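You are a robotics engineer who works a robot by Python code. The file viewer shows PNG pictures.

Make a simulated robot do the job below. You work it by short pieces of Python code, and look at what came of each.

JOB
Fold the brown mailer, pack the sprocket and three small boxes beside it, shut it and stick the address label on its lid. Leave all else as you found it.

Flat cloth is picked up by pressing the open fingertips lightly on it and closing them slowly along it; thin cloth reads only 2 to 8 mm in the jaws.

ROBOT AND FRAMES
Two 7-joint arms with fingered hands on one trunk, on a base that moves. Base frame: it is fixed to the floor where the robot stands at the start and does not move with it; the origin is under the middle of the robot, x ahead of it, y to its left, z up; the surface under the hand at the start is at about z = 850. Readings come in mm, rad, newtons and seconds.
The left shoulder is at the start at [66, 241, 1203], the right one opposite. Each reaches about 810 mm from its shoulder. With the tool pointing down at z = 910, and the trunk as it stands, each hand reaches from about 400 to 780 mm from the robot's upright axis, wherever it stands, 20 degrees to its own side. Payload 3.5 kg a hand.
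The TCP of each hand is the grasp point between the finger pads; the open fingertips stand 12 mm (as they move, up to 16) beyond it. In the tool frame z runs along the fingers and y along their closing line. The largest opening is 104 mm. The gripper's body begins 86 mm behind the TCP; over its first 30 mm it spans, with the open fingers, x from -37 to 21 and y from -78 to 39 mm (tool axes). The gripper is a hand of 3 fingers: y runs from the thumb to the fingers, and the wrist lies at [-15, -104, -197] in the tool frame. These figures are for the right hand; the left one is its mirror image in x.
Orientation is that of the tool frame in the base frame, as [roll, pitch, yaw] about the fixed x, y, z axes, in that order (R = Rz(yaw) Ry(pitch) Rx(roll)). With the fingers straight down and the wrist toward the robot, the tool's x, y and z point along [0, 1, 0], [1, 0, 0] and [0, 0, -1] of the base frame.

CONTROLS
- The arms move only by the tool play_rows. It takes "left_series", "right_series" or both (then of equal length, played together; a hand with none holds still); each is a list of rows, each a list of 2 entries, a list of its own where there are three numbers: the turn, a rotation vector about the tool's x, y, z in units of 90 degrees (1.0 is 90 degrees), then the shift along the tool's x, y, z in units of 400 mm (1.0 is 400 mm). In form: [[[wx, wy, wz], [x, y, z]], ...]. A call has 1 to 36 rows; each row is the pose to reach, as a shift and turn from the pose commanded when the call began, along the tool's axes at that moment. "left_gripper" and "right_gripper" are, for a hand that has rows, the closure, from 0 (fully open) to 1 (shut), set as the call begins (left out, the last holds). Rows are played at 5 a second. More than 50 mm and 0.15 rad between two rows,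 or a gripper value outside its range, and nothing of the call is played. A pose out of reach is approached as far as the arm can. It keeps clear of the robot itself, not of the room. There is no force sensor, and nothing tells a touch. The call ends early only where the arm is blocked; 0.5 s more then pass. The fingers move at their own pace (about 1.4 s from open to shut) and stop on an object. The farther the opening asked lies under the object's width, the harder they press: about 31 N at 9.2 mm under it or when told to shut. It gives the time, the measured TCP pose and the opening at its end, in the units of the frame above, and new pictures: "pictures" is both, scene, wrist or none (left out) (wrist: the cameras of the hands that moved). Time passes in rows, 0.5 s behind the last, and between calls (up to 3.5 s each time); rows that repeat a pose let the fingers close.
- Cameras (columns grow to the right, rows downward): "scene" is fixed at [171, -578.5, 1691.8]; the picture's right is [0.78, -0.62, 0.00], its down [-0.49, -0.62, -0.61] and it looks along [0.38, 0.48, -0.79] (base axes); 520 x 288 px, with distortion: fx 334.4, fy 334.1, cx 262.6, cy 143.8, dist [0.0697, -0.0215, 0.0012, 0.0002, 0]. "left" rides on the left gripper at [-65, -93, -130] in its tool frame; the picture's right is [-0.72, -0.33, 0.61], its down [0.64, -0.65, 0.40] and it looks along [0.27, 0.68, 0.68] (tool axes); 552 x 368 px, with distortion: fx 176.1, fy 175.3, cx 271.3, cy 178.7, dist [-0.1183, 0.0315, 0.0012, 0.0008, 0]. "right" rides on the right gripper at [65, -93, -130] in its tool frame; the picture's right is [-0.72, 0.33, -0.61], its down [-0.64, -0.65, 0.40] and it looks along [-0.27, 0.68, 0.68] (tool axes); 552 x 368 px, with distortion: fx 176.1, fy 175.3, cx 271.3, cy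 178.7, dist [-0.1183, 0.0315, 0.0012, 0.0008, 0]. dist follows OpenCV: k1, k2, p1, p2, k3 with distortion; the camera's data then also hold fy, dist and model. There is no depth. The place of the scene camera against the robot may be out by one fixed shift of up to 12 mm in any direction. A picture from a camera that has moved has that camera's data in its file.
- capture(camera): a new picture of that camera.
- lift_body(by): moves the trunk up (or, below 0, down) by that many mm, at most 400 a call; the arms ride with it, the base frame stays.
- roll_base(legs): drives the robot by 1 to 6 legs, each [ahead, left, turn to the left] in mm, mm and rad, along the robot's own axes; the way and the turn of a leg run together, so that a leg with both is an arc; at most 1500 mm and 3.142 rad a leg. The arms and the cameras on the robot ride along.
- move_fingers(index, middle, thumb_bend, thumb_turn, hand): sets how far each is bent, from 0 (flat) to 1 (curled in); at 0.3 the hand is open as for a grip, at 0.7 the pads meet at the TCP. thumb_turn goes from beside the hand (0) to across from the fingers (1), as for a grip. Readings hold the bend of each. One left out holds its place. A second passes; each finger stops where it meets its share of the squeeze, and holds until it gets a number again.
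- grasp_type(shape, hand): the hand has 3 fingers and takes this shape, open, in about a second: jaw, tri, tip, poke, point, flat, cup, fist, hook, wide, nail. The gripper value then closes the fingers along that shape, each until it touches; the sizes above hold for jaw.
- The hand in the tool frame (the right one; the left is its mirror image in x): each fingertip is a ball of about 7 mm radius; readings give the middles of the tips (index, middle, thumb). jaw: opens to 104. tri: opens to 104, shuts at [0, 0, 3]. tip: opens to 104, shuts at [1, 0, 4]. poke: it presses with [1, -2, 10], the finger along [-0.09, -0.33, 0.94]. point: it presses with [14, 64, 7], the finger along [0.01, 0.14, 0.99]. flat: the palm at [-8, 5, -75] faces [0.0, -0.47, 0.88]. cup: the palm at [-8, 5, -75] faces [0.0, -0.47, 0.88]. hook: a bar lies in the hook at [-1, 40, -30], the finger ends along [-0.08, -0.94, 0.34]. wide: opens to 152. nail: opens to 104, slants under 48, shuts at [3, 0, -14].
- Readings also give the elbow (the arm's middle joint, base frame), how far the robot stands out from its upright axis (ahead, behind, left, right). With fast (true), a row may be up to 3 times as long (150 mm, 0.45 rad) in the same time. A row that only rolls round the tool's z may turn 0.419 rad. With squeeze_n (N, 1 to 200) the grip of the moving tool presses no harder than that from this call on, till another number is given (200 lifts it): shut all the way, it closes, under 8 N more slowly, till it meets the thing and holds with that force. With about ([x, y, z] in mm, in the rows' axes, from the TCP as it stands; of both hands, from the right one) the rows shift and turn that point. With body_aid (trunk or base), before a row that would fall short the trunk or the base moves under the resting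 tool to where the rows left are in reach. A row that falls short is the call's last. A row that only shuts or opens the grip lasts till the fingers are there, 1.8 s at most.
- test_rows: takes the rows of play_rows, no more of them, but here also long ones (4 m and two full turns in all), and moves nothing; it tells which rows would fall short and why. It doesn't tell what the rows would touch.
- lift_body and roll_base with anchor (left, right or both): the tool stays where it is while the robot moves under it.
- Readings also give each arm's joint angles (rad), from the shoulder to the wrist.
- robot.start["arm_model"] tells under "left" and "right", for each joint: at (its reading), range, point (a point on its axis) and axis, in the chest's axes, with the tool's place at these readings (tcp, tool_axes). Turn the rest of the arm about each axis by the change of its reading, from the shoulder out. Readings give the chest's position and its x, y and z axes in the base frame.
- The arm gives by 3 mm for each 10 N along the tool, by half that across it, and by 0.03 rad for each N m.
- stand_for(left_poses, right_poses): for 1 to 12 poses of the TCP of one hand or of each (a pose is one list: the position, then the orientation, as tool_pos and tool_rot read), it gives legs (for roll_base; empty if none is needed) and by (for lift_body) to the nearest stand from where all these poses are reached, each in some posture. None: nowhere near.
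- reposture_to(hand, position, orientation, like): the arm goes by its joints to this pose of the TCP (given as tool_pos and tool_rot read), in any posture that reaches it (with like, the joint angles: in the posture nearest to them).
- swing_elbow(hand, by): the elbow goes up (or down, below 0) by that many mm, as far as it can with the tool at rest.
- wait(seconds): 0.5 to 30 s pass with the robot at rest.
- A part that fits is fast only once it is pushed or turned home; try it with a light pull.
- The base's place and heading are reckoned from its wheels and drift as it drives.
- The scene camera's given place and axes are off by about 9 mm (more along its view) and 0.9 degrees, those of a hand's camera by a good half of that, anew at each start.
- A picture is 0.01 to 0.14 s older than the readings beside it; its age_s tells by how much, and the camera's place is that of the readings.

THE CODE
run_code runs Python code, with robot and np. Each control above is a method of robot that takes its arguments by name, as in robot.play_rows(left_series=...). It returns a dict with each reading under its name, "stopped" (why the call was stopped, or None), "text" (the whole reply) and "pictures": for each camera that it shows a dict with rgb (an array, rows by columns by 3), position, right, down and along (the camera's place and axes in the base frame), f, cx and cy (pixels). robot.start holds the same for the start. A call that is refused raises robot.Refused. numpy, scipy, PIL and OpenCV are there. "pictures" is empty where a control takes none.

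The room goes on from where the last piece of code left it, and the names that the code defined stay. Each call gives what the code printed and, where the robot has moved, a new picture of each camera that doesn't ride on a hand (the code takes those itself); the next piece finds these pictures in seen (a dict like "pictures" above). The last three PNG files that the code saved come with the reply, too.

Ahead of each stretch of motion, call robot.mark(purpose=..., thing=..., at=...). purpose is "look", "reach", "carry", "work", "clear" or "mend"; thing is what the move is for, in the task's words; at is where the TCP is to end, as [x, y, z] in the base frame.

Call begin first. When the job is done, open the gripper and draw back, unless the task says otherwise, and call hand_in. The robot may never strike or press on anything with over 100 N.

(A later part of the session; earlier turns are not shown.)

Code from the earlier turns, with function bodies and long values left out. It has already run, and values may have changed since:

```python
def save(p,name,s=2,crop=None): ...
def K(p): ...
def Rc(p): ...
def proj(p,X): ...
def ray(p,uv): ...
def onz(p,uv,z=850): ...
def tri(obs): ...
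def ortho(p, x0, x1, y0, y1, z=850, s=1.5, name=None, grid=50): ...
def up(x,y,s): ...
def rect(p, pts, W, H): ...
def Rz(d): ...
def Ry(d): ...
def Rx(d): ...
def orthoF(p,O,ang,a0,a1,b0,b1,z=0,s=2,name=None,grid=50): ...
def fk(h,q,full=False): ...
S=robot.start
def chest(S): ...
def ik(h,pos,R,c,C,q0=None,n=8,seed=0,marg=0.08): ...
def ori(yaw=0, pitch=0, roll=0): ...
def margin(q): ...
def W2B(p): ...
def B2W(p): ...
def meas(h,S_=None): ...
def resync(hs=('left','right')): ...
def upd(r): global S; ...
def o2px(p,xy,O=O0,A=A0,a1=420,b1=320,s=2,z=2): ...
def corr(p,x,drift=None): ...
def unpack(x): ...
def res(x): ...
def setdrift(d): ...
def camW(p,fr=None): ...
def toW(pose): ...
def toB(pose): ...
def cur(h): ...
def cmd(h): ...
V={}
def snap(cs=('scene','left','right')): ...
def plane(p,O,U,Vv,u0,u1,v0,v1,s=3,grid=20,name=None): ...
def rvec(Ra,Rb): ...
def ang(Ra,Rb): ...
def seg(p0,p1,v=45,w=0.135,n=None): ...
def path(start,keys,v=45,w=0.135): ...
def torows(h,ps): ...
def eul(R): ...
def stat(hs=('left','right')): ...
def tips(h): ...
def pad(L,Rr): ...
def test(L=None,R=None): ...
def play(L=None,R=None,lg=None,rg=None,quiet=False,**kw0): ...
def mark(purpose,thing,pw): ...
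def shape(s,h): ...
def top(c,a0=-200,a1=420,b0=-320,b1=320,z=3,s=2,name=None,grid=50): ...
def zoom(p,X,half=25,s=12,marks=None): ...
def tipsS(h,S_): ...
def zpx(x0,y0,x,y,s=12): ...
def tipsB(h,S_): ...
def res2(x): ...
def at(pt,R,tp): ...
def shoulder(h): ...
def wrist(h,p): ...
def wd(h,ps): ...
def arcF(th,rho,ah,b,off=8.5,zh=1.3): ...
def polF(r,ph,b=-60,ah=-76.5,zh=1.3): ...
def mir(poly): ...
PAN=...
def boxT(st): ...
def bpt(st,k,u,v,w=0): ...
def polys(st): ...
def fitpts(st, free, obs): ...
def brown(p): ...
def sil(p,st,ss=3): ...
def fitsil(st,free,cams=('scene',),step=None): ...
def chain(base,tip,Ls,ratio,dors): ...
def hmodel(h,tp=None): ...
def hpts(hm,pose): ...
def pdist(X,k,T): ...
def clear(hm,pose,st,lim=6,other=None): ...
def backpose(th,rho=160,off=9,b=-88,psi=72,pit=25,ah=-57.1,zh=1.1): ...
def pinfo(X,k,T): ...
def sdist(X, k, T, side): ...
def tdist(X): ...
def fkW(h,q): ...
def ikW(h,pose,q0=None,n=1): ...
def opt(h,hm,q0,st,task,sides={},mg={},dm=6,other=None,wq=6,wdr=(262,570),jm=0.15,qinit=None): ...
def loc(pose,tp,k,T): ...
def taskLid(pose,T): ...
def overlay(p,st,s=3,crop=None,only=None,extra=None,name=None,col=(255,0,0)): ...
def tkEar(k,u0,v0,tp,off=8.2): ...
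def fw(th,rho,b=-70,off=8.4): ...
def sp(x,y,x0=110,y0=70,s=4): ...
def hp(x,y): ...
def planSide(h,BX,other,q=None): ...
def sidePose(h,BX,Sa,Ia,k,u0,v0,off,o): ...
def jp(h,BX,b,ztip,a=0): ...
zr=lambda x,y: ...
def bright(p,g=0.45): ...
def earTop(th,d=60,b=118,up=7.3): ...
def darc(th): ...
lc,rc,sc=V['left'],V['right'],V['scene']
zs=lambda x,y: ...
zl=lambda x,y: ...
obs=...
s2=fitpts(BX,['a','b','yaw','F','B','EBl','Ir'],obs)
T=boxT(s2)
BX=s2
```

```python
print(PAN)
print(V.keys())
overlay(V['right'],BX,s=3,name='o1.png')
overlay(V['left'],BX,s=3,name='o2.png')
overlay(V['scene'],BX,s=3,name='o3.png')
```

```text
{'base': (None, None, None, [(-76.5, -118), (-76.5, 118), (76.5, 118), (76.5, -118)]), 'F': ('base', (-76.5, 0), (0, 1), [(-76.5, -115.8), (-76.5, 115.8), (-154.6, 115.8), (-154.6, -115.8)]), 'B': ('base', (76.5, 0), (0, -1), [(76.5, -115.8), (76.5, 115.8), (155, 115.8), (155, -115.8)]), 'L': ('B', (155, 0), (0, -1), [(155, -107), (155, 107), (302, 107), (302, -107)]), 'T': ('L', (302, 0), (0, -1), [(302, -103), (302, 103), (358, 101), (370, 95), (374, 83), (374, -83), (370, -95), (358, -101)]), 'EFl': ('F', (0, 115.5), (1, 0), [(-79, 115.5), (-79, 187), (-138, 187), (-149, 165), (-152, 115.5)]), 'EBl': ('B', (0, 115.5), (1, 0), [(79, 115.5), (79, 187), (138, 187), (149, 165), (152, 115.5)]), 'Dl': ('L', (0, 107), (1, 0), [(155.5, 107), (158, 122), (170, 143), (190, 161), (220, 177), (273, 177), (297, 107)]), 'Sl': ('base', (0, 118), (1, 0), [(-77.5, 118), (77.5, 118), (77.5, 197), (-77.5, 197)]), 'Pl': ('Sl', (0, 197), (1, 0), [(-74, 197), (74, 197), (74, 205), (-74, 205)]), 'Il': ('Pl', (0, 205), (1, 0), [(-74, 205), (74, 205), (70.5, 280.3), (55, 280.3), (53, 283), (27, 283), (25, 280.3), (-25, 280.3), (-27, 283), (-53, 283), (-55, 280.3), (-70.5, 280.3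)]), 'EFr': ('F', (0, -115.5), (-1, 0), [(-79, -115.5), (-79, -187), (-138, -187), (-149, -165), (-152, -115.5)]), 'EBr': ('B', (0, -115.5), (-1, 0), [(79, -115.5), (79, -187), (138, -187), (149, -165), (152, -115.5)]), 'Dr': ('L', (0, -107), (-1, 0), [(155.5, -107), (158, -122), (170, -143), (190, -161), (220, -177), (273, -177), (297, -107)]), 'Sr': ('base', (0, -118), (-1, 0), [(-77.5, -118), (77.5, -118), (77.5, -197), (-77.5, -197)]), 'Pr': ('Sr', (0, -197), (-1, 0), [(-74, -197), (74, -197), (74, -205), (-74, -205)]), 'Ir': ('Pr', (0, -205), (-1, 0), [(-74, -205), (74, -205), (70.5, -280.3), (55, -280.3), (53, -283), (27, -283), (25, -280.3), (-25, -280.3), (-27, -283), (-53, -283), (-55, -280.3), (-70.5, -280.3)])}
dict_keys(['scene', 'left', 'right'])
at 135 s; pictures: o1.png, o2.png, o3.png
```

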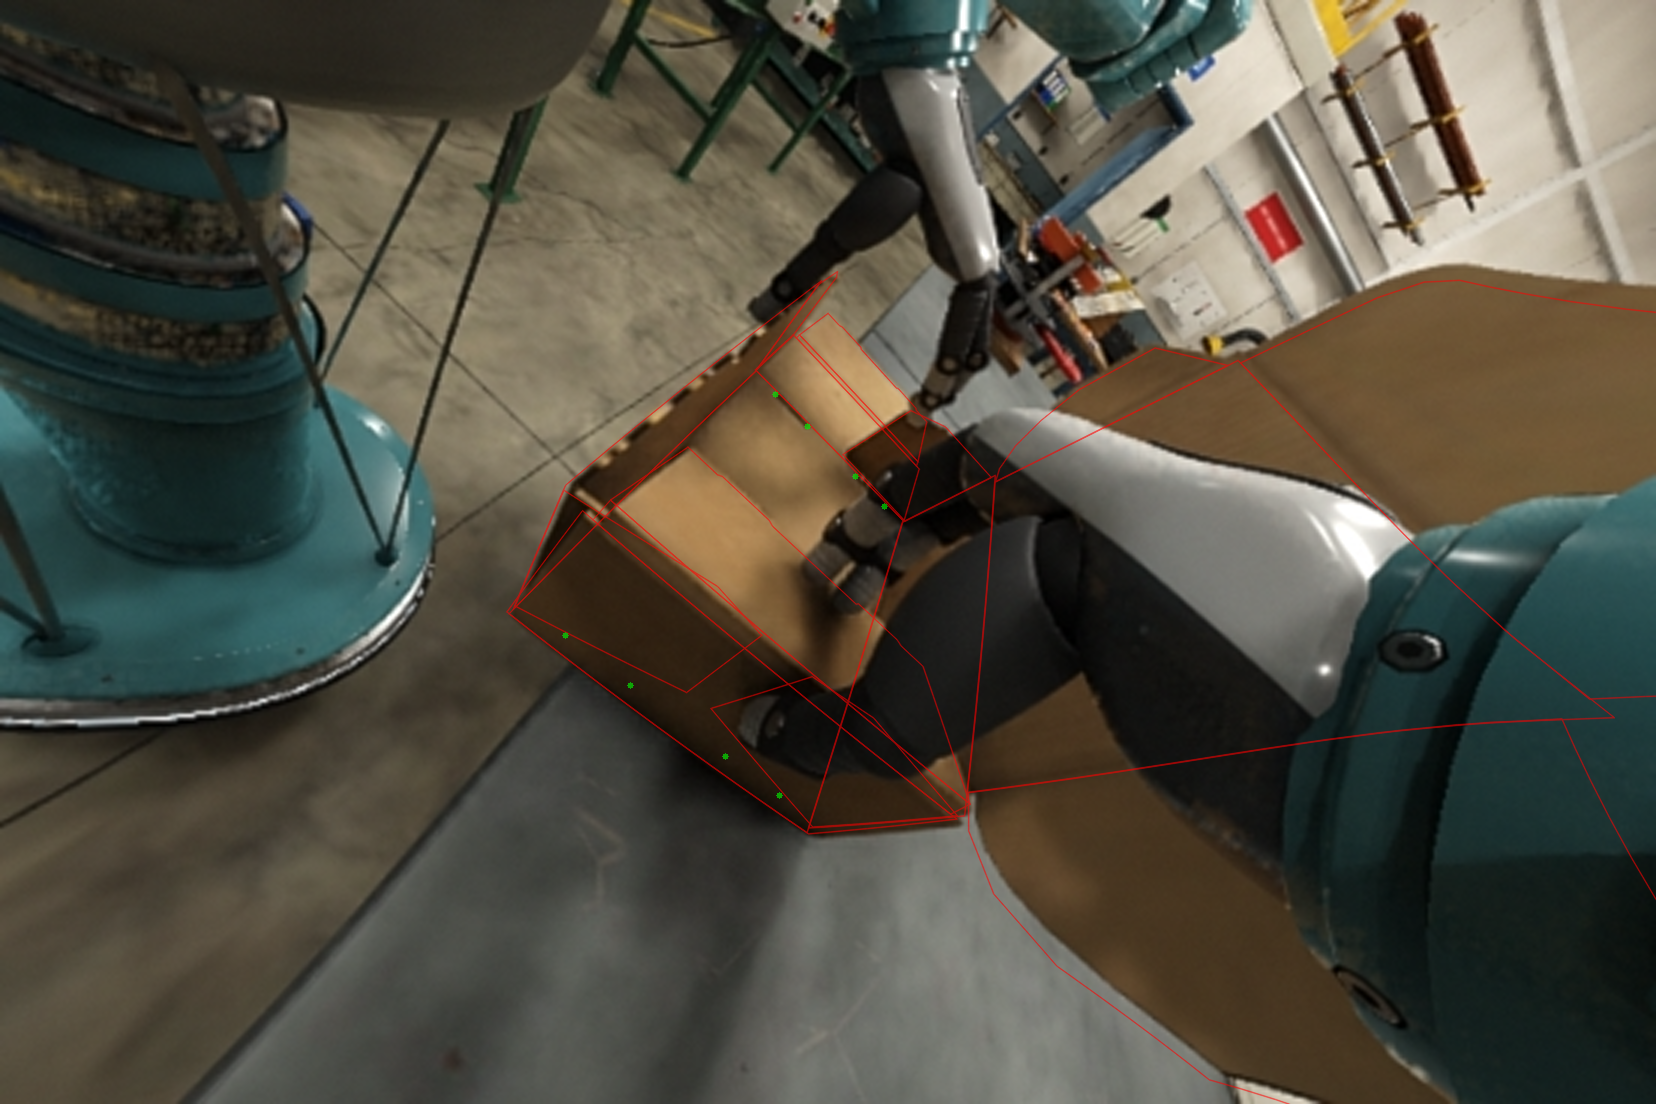

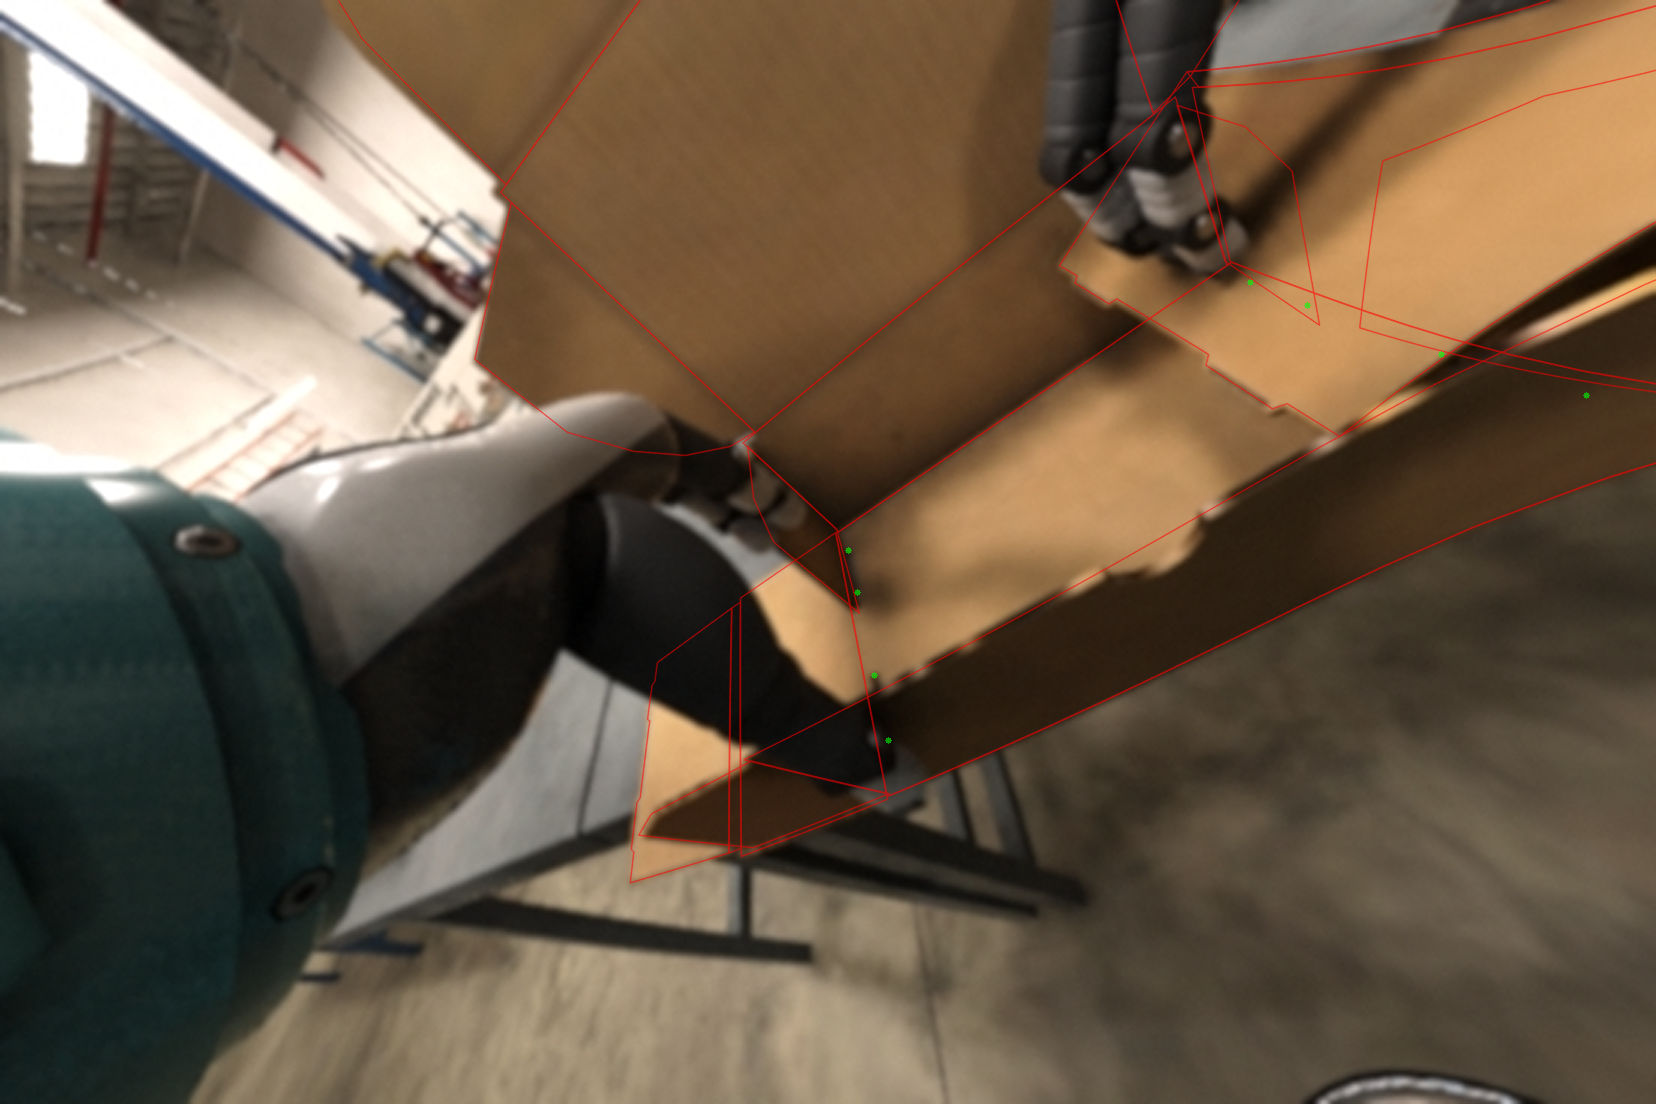

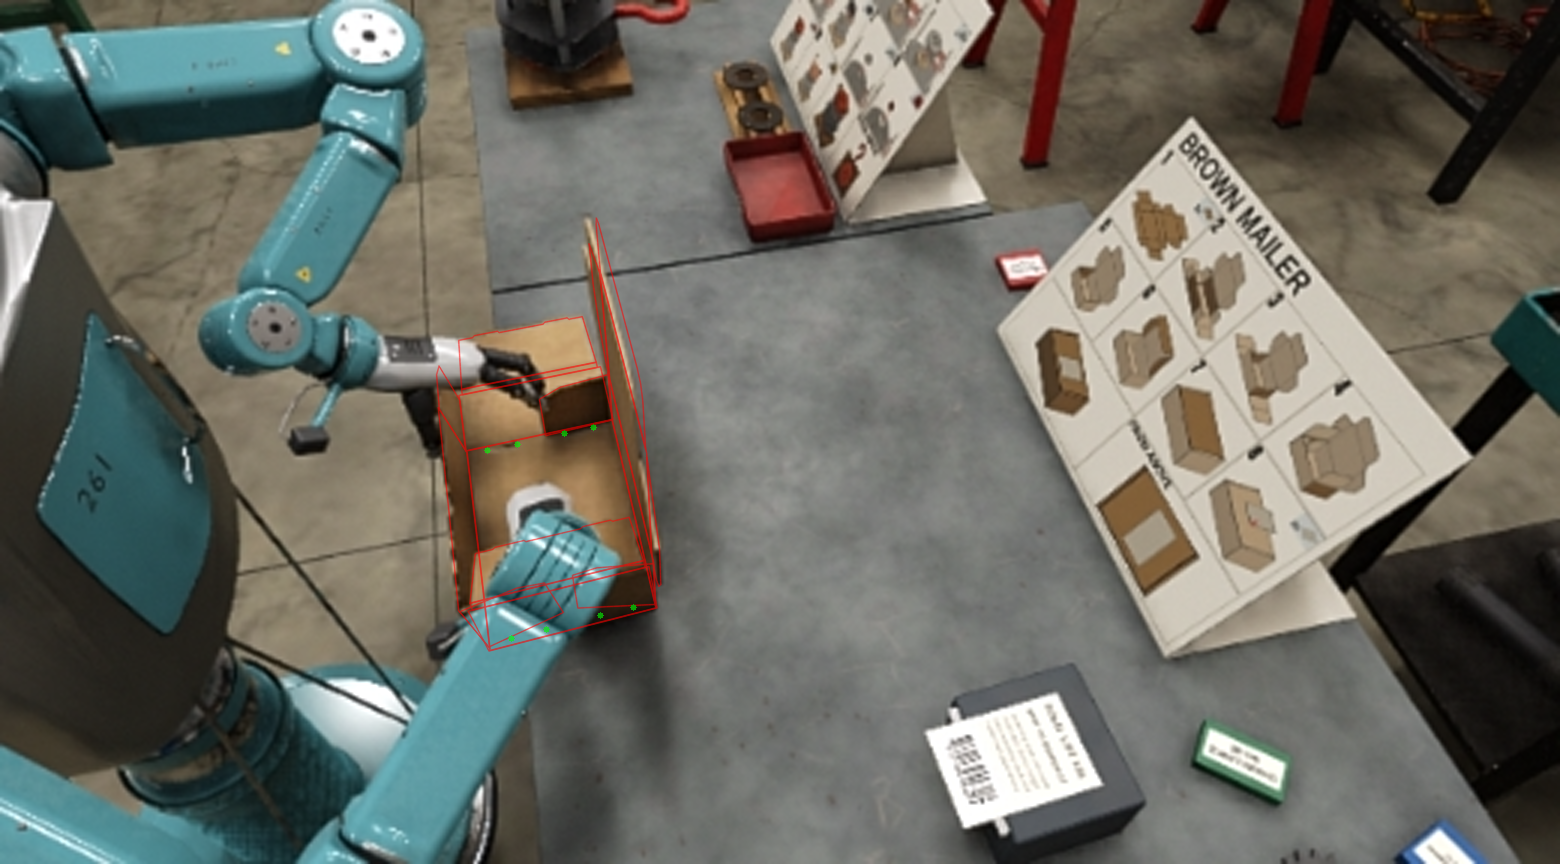

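```python
pL,RL=cmd('left'); print(pL, cmd('right')[0])
tR=jp('right',BX,101,58); print(tR[0])
mark('work','mailer: roll the right side wall over',tR[0])
Lp=path(cmd('left'),[(pL+np.array([3,-1,-1.5]),RL)],v=3)
Rp=path(cmd('right'),[tR],v=8)
print(len(Lp),len(Rp))
play(L=Lp,R=Rp,rg=0.6)
snap()
save(V['right'],'o1.png',5,(150,80,400,300)); save(V['left'],'o2.png',3)
```

```text
[-180.83939626   90.10051475   65.58405018] [-123.17376281  -95.38846692   79.        ]
[-121.09444188  -99.60387038   64.        ]
2 2
left at [-175.2   89.8   66.8] [11.6 10.5 -0.9] dev [2.7 0.7 2.7] 1.1deg open 100.5 q [ 1.62  0.35 -1.98  2.37  0.57 -1.88  2.28]
   tips [[-116.5, 95.9, 75.2], [-120.8, 112.8, 74.6], [-229.5, 77.0, 53.9]] tool [[-6.0, 59.2, 2.5], [11.4, 58.4, 2.7], [-1.4, -57.2, 2.5]]
right at [-121.  -101.4   62.7] [92.6 -1.7  0.2] dev [ 0.1 -1.8 -1.3] 1.7deg open 33.1 q [ 0.94  0.58 -0.83  1.76  1.42 -1.44 -0.74]
   tips [[-127.7, -80.9, 59.4], [-111.4, -78.2, 59.1], [-120.2, -121.3, 62.1]] tool [[5.8, 20.9, 2.7], [-10.6, 22.9, 2.9], [0.1, -19.9, 1.2]]
at 136 s; pictures: scene, o1.png, o2.png
```

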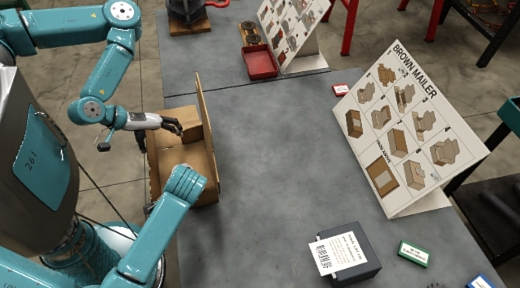

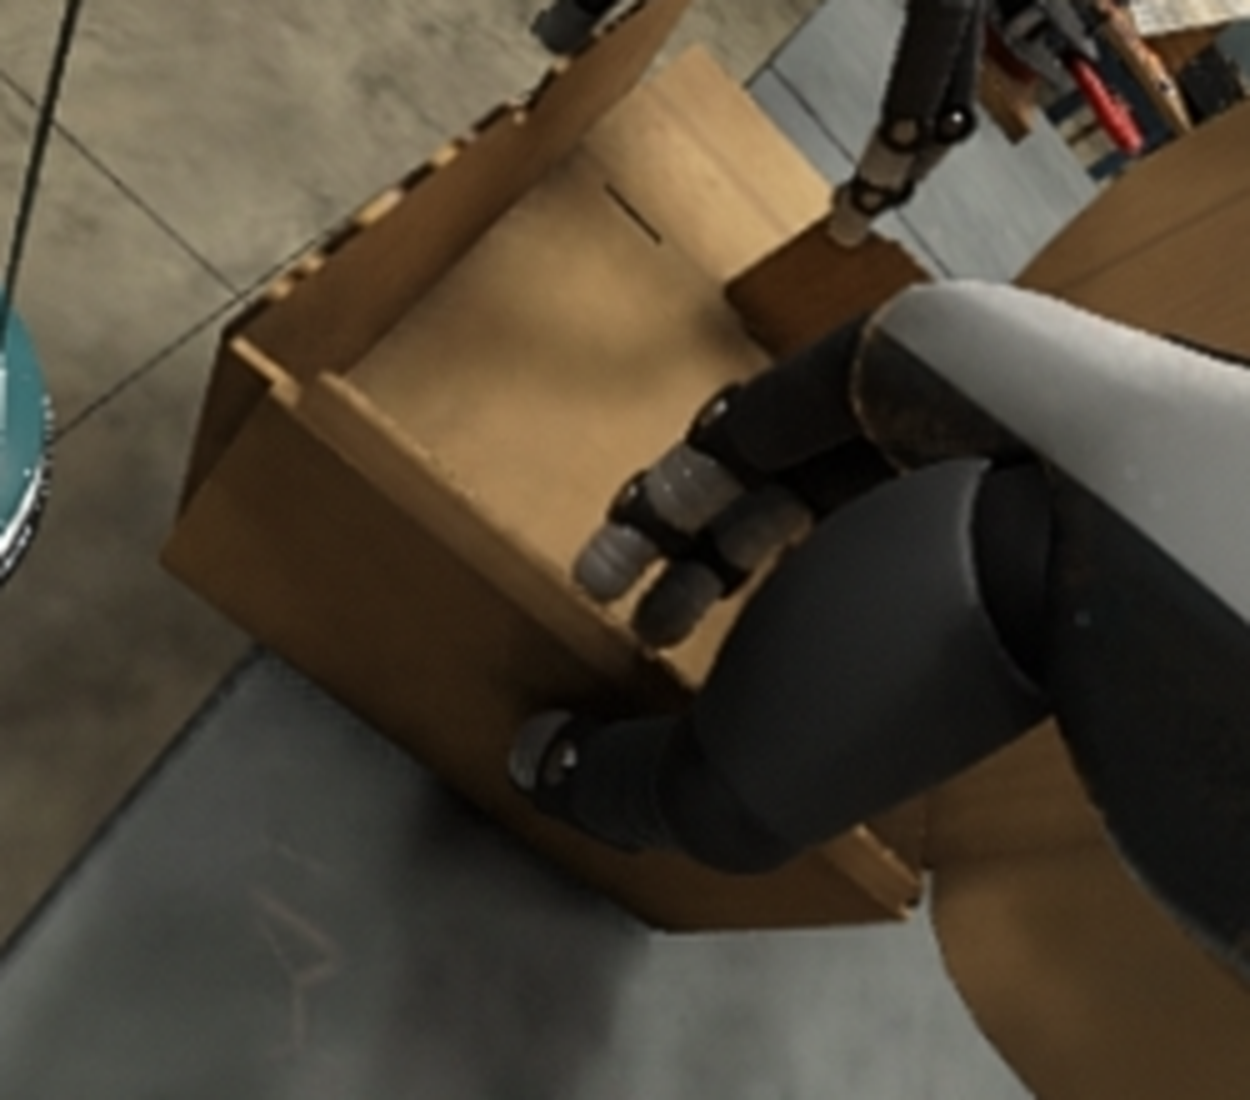

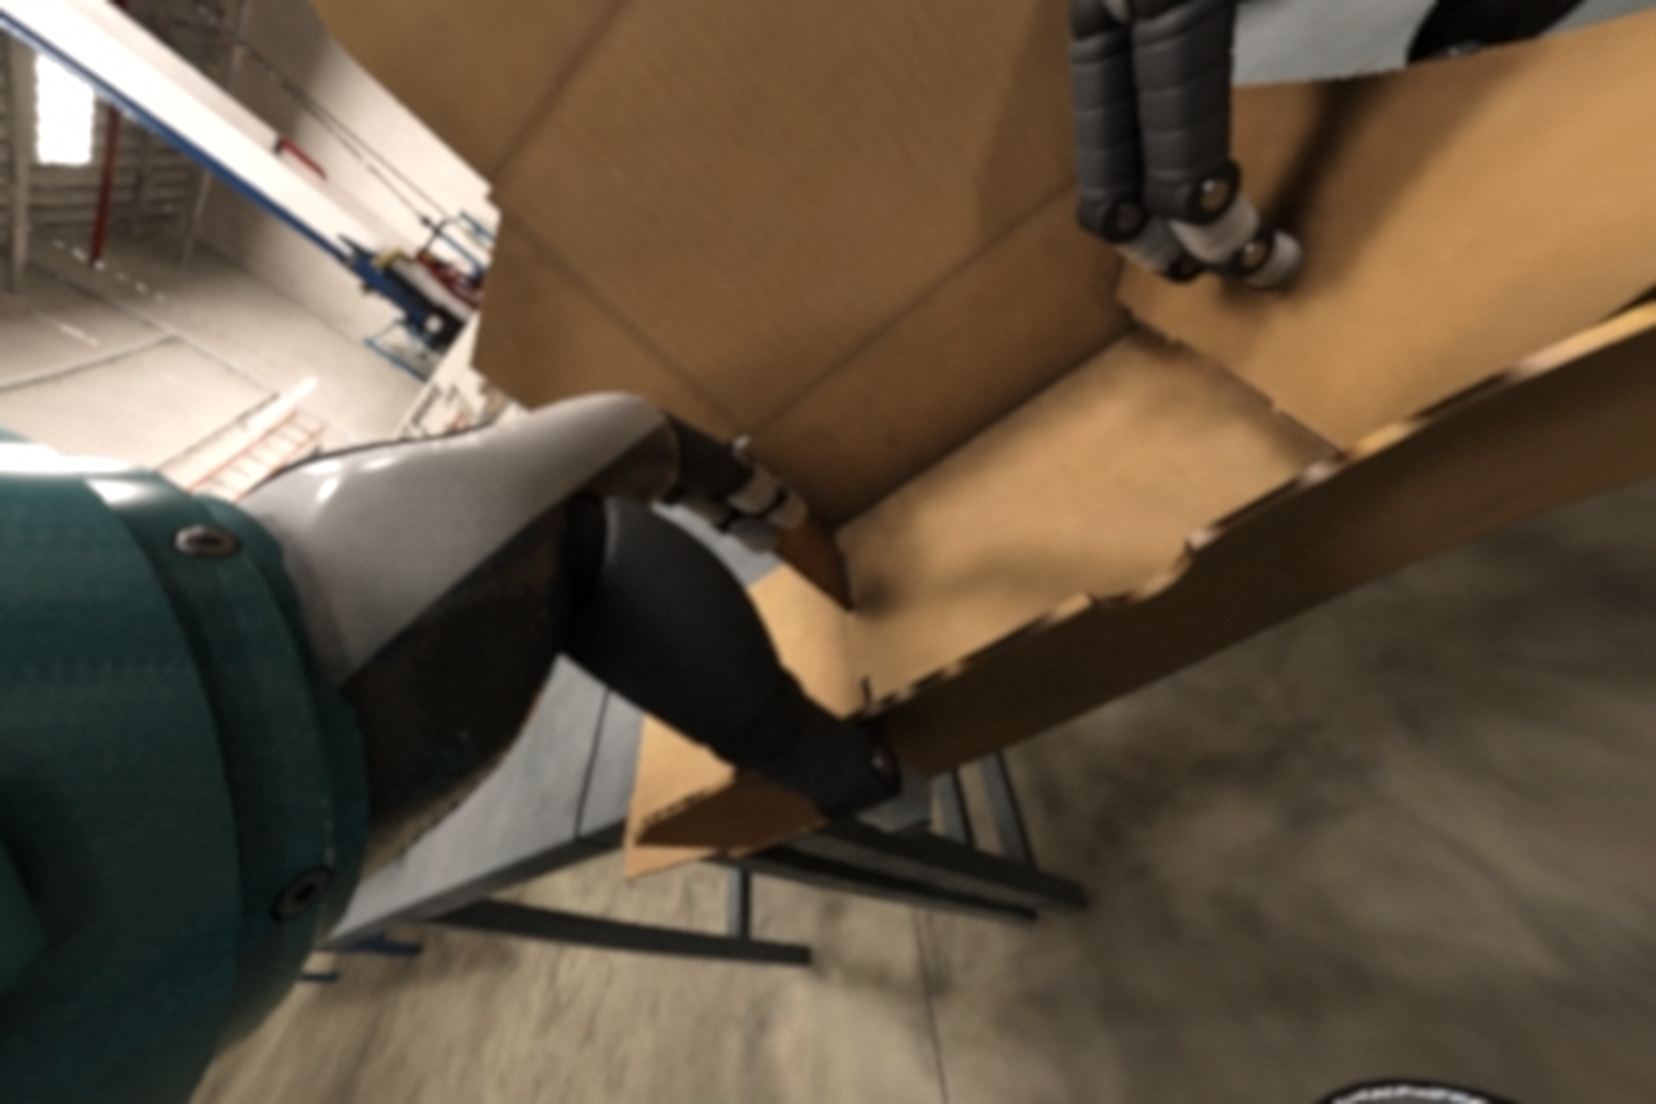

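```python
R_=V['right']; L_=V['left']
def r5(x,y): return sp(x,y,150,80,5)
def l3(x,y): return sp(x,y,0,0,3)
obs=[(R_,'base',-77.5,-119,r5(161,556)),(R_,'base',77.5,-119,r5(652,931)),(R_,'Sr',-77.5,-197,r5(272,388)),(R_,'Sr',77.5,-197,r5(905,915)),
     (R_,'Ir',-74,-205,r5(325,376)),(R_,'Ir',74,-205,r5(920,888)),(R_,'F',-154.6,-115.8,r5(233,340)),(L_,'Ir',70.5,-280.3,l3(1117,296)),(L_,'B',155,115.8,l3(742,440)),(L_,'L',302,107,l3(498,205)),(L_,'EFl',-138,187,l3(636,836))]
st=fitpts(BX,['a','b','yaw','Sr','Pr','Ir','F','B'],obs)
overlay(R_,st,s=5,crop=(150,80,400,300),name='o1.png'); overlay(L_,st,s=3,name='o2.png')
print(S['left_bend'],S['right_bend'])
```

```text
{'a': -122.5, 'b': 3.9, 'yaw': 1.8, 'Sr': 88.4, 'Pr': 48.5, 'Ir': 94.1, 'F': 82.0, 'B': 85.8} res [-0.5  0.8  0.7 -0.3 -0.2  1.1  0.3  0.9 -0.1 -1.3  0.6 -1.2  0.3 -0.2  0.  -0.5 -1.2  1.  -0.4 -3.5 -2.1  0.2]
[0.31, 0.3, 0.35, 0.97] [0.6, 0.59, 0.58, 1.0]
at 136 s; pictures: o1.png, o2.png
```

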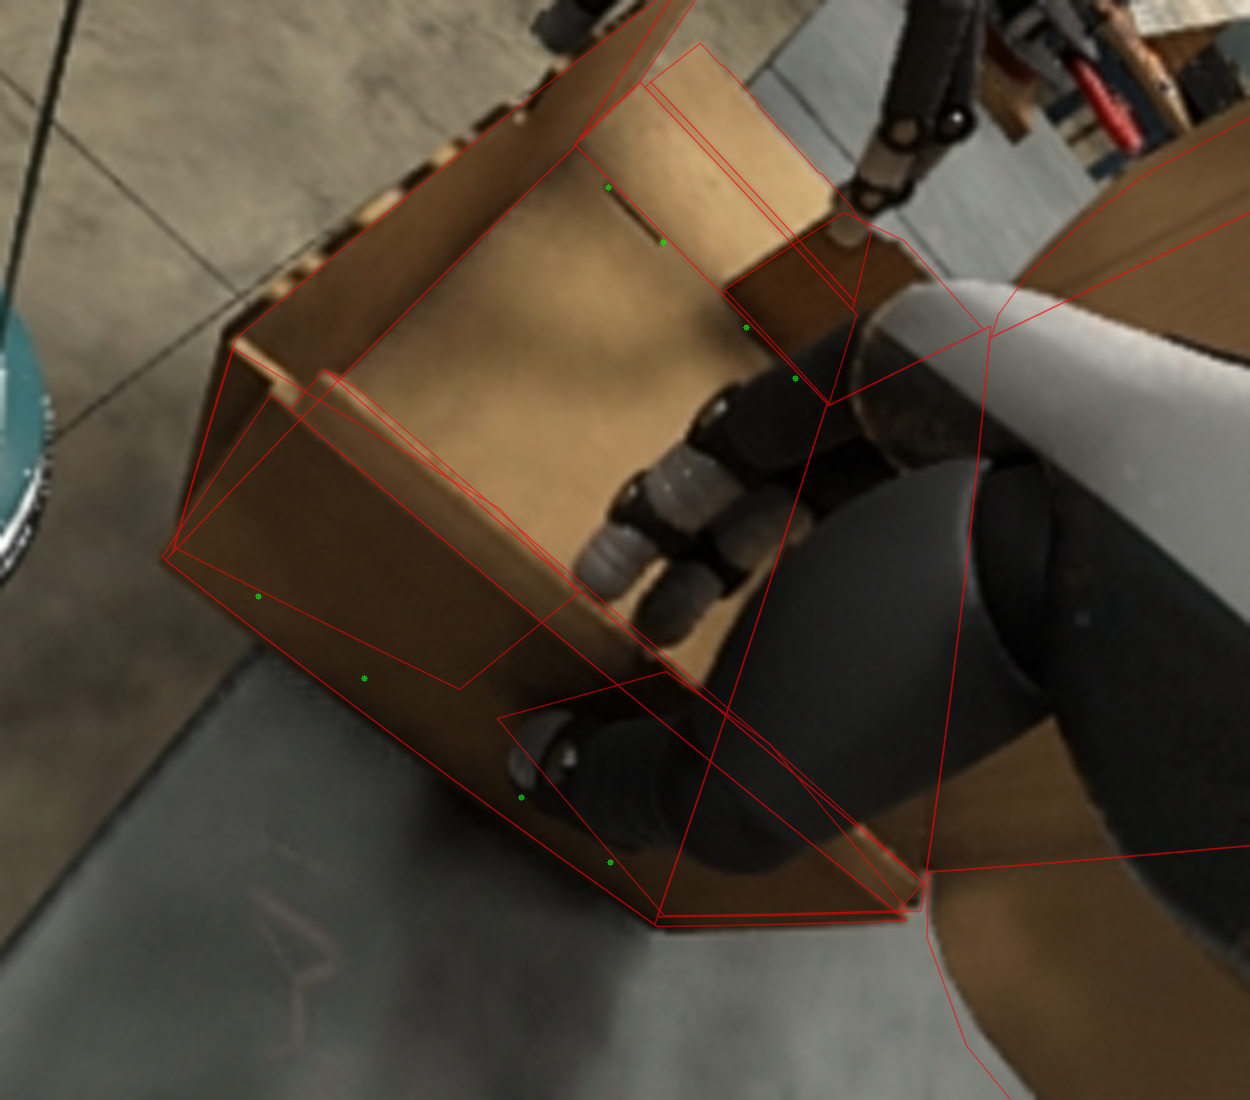

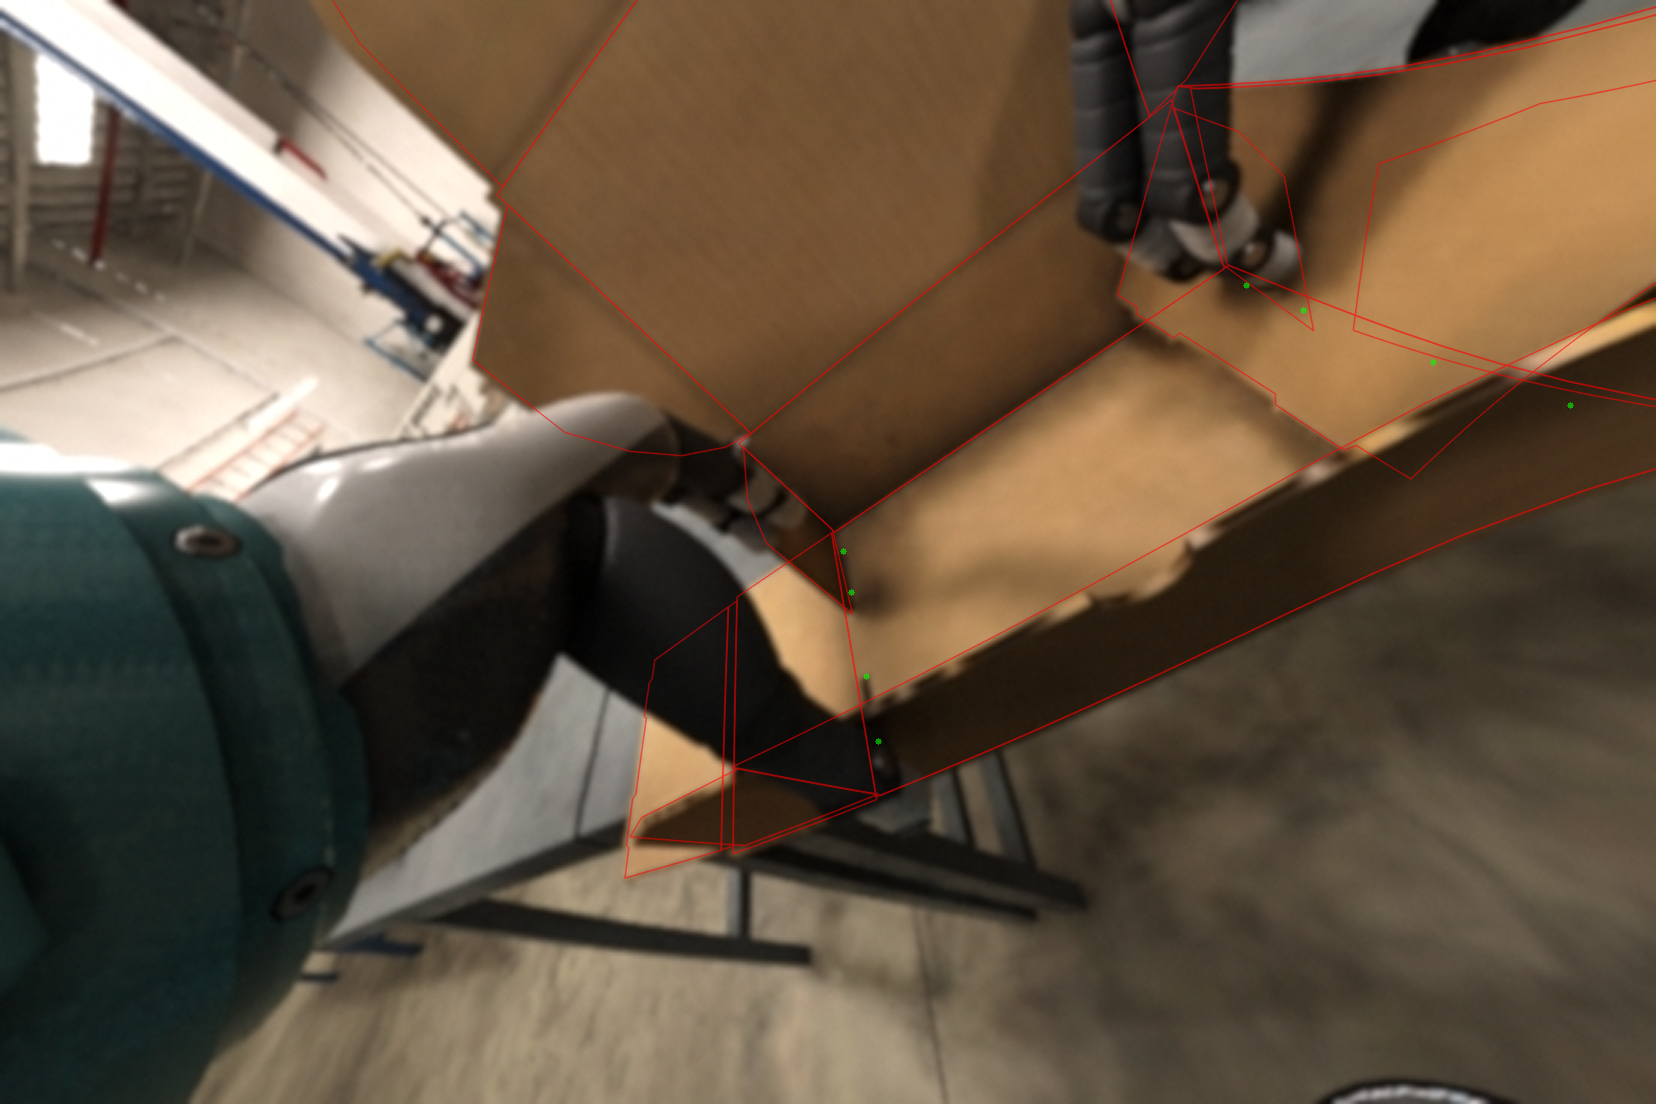

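```python
BX.update({k:st[k] for k in ('a','b','yaw','Sr','Pr','Ir','F','B')})
tR=jp('right',BX,107.5,41); print(tR[0])
mark('work','mailer: roll the right side wall over',tR[0])
play(R=path(cmd('right'),[tR],v=6),rg=0.66)
stat(['left'])
snap()
overlay(V['right'],None,s=5,crop=(150,80,400,300),name='o1.png'); save(V['left'],'o2.png',3)
```

```text
[-119.1233434  -103.54695524   47.        ]
right at [-118.4 -106.    46.1] [91.8 -1.4  0. ] dev [ 0.7 -2.4 -0.9] 1.4deg open 35.9 q [ 0.92  0.59 -0.83  1.75  1.4  -1.41 -0.76]
   tips [[-124.5, -81.0, 42.1], [-108.7, -80.0, 41.7], [-118.0, -129.3, 43.5]] tool [[5.3, 25.2, 3.4], [-10.5, 25.7, 3.8], [0.3, -23.3, 3.2]]
left at [-175.3   89.8   66.4] [11.6 10.4 -0.7] dev [2.6 0.7 2.3] 0.9deg open 100.5 q [ 1.62  0.35 -1.98  2.37  0.57 -1.88  2.28]
   tips [[-116.6, 95.8, 74.7], [-120.8, 112.7, 74.1], [-229.6, 77.0, 53.6]] tool [[-6.0, 59.2, 2.5], [11.4, 58.4, 2.7], [-1.4, -57.2, 2.5]]
at 137 s; pictures: scene, o1.png, o2.png
```

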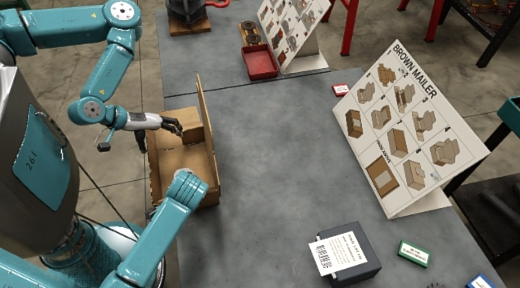

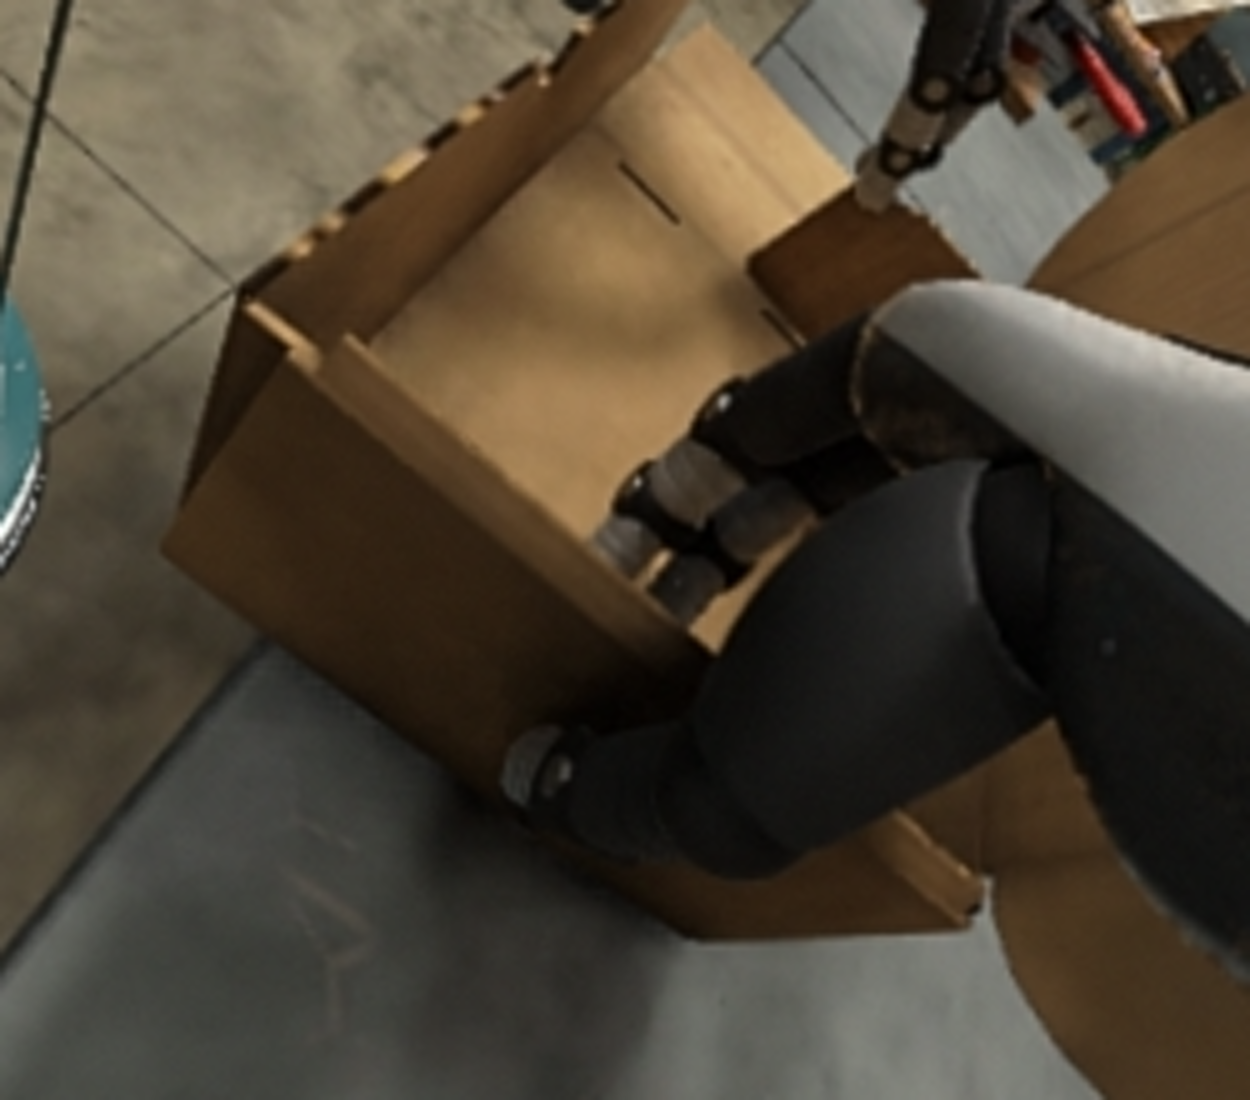

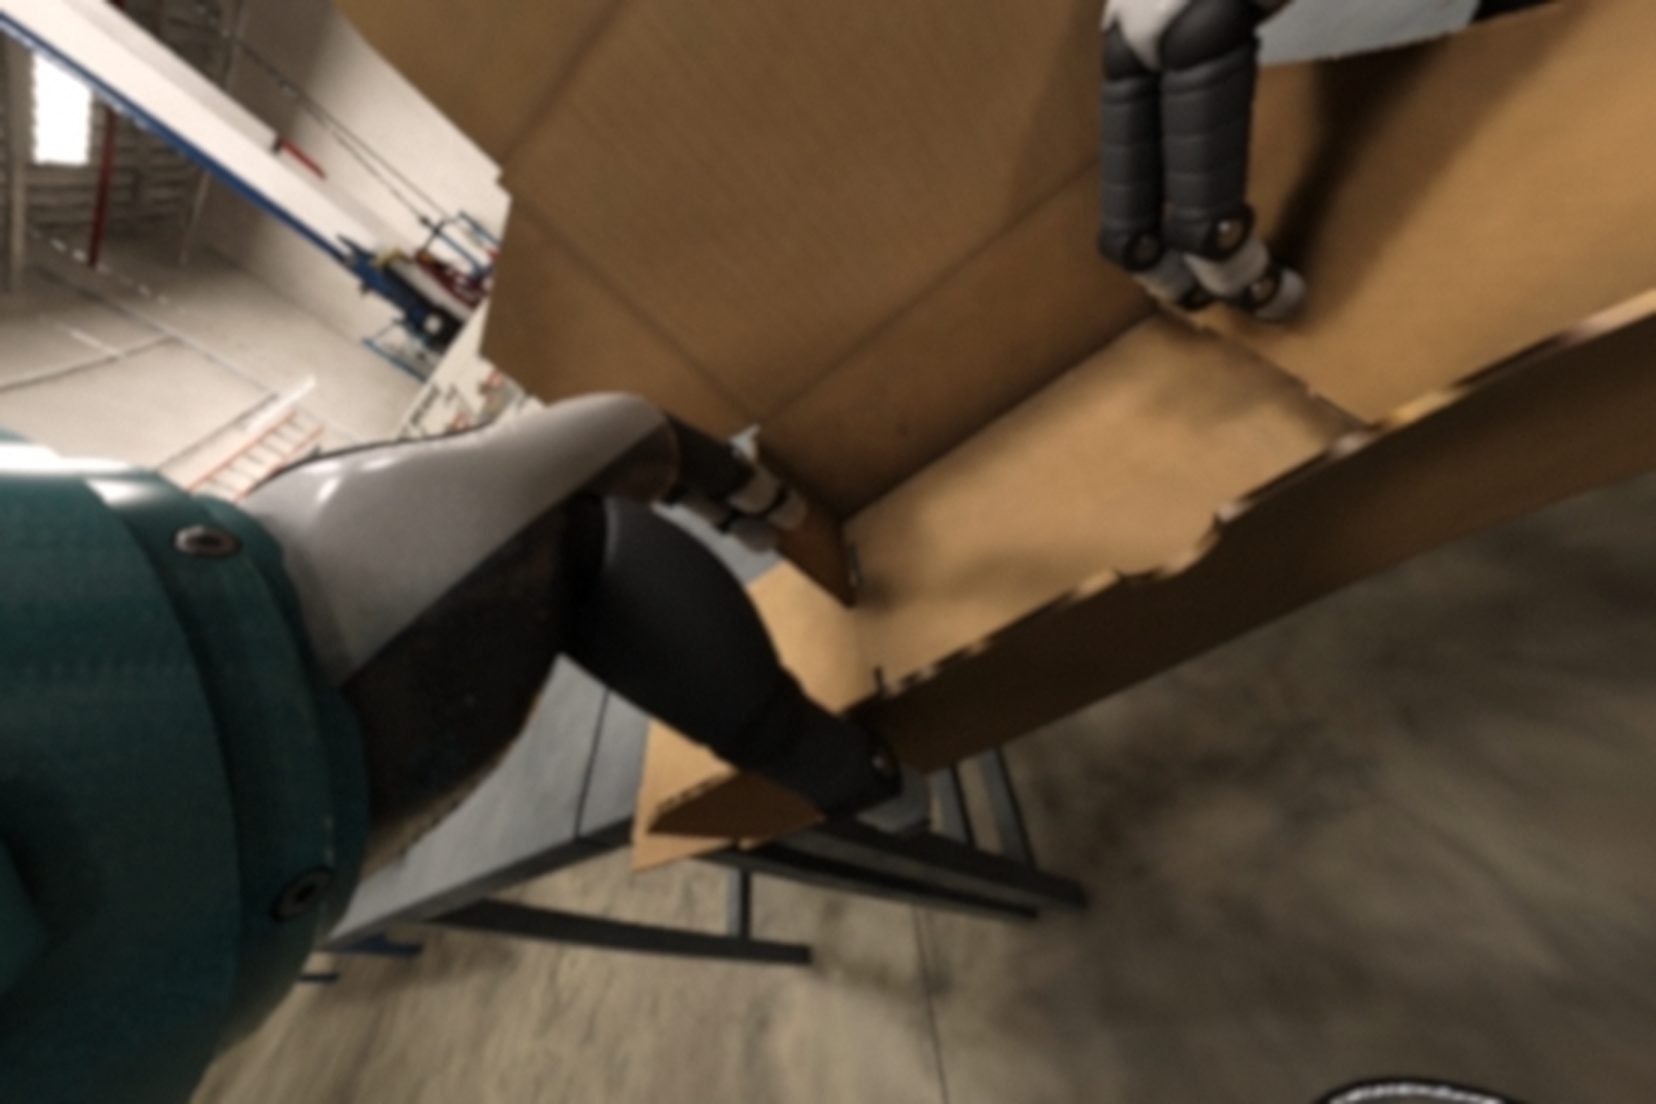

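```python
R_=V['right']; L_=V['left']
obs=[(R_,'base',-77.5,-119,r5(161,548)),(R_,'base',77.5,-119,r5(690,938)),(R_,'Sr',-77.5,-197,r5(290,352)),(R_,'Sr',77.5,-197,r5(965,922)),
     (R_,'Ir',-74,-205,r5(347,337)),(R_,'Ir',74,-205,r5(982,890)),(R_,'F',-154.6,-115.8,r5(246,303)),(L_,'Ir',70.5,-280.3,l3(1143,293)),(L_,'B',155,115.8,l3(752,432)),(L_,'L',302,107,l3(510,195)),(L_,'EFl',-138,187,l3(648,826))]
st=fitpts(BX,['a','b','yaw','Sr','Pr','Ir','F','B'],obs)
overlay(R_,st,s=5,crop=(150,80,400,300),name='o1.png'); overlay(L_,st,s=3,name='o2.png')
T=boxT(st)
for i in range(3): print([np.round(loc(cur('right'),S['right_fingertips'][i],k,T),1) for k in ('base','Ir','Sr')])
print(np.round([ (bpt(st,k,0,v)-T['base'][1])@T['base'][0] for k,v in (('Sr',-197),('Ir',-205),('Ir',-283))],1))
```

```text
{'a': -121.5, 'b': -1.4, 'yaw': 1.6, 'Sr': 88.7, 'Pr': 58.7, 'Ir': 90.0, 'F': 82.2, 'B': 84.8} res [-0.3  0.7 -0.5 -0.  -0.2  1.5  0.2  0.5  0.2 -0.6 -0.6 -1.9  0.4 -0.1 -0.2 -1.6 -2.   0.5 -0.4 -4.4 -3.2  0.5]
[array([ -5.2, -79.5,  41. ]), array([  -5.2, -258.7,   -5.5]), array([  -5.2, -158.1,   39.4])]
[array([ 10.6, -79. ,  40.6]), array([  10.6, -259.3,   -5.7]), array([  10.6, -157.7,   39.9])]
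[array([  -0.1, -128. ,   42.4]), array([  -0.1, -231.4,   34.6]), array([  -0.1, -160.6,   -9. ])]
[[   0.  -119.8   79. ]
 [   0.  -113.1   83.3]
 [   0.   -71.    17.6]]
at 137 s; pictures: o1.png, o2.png
```

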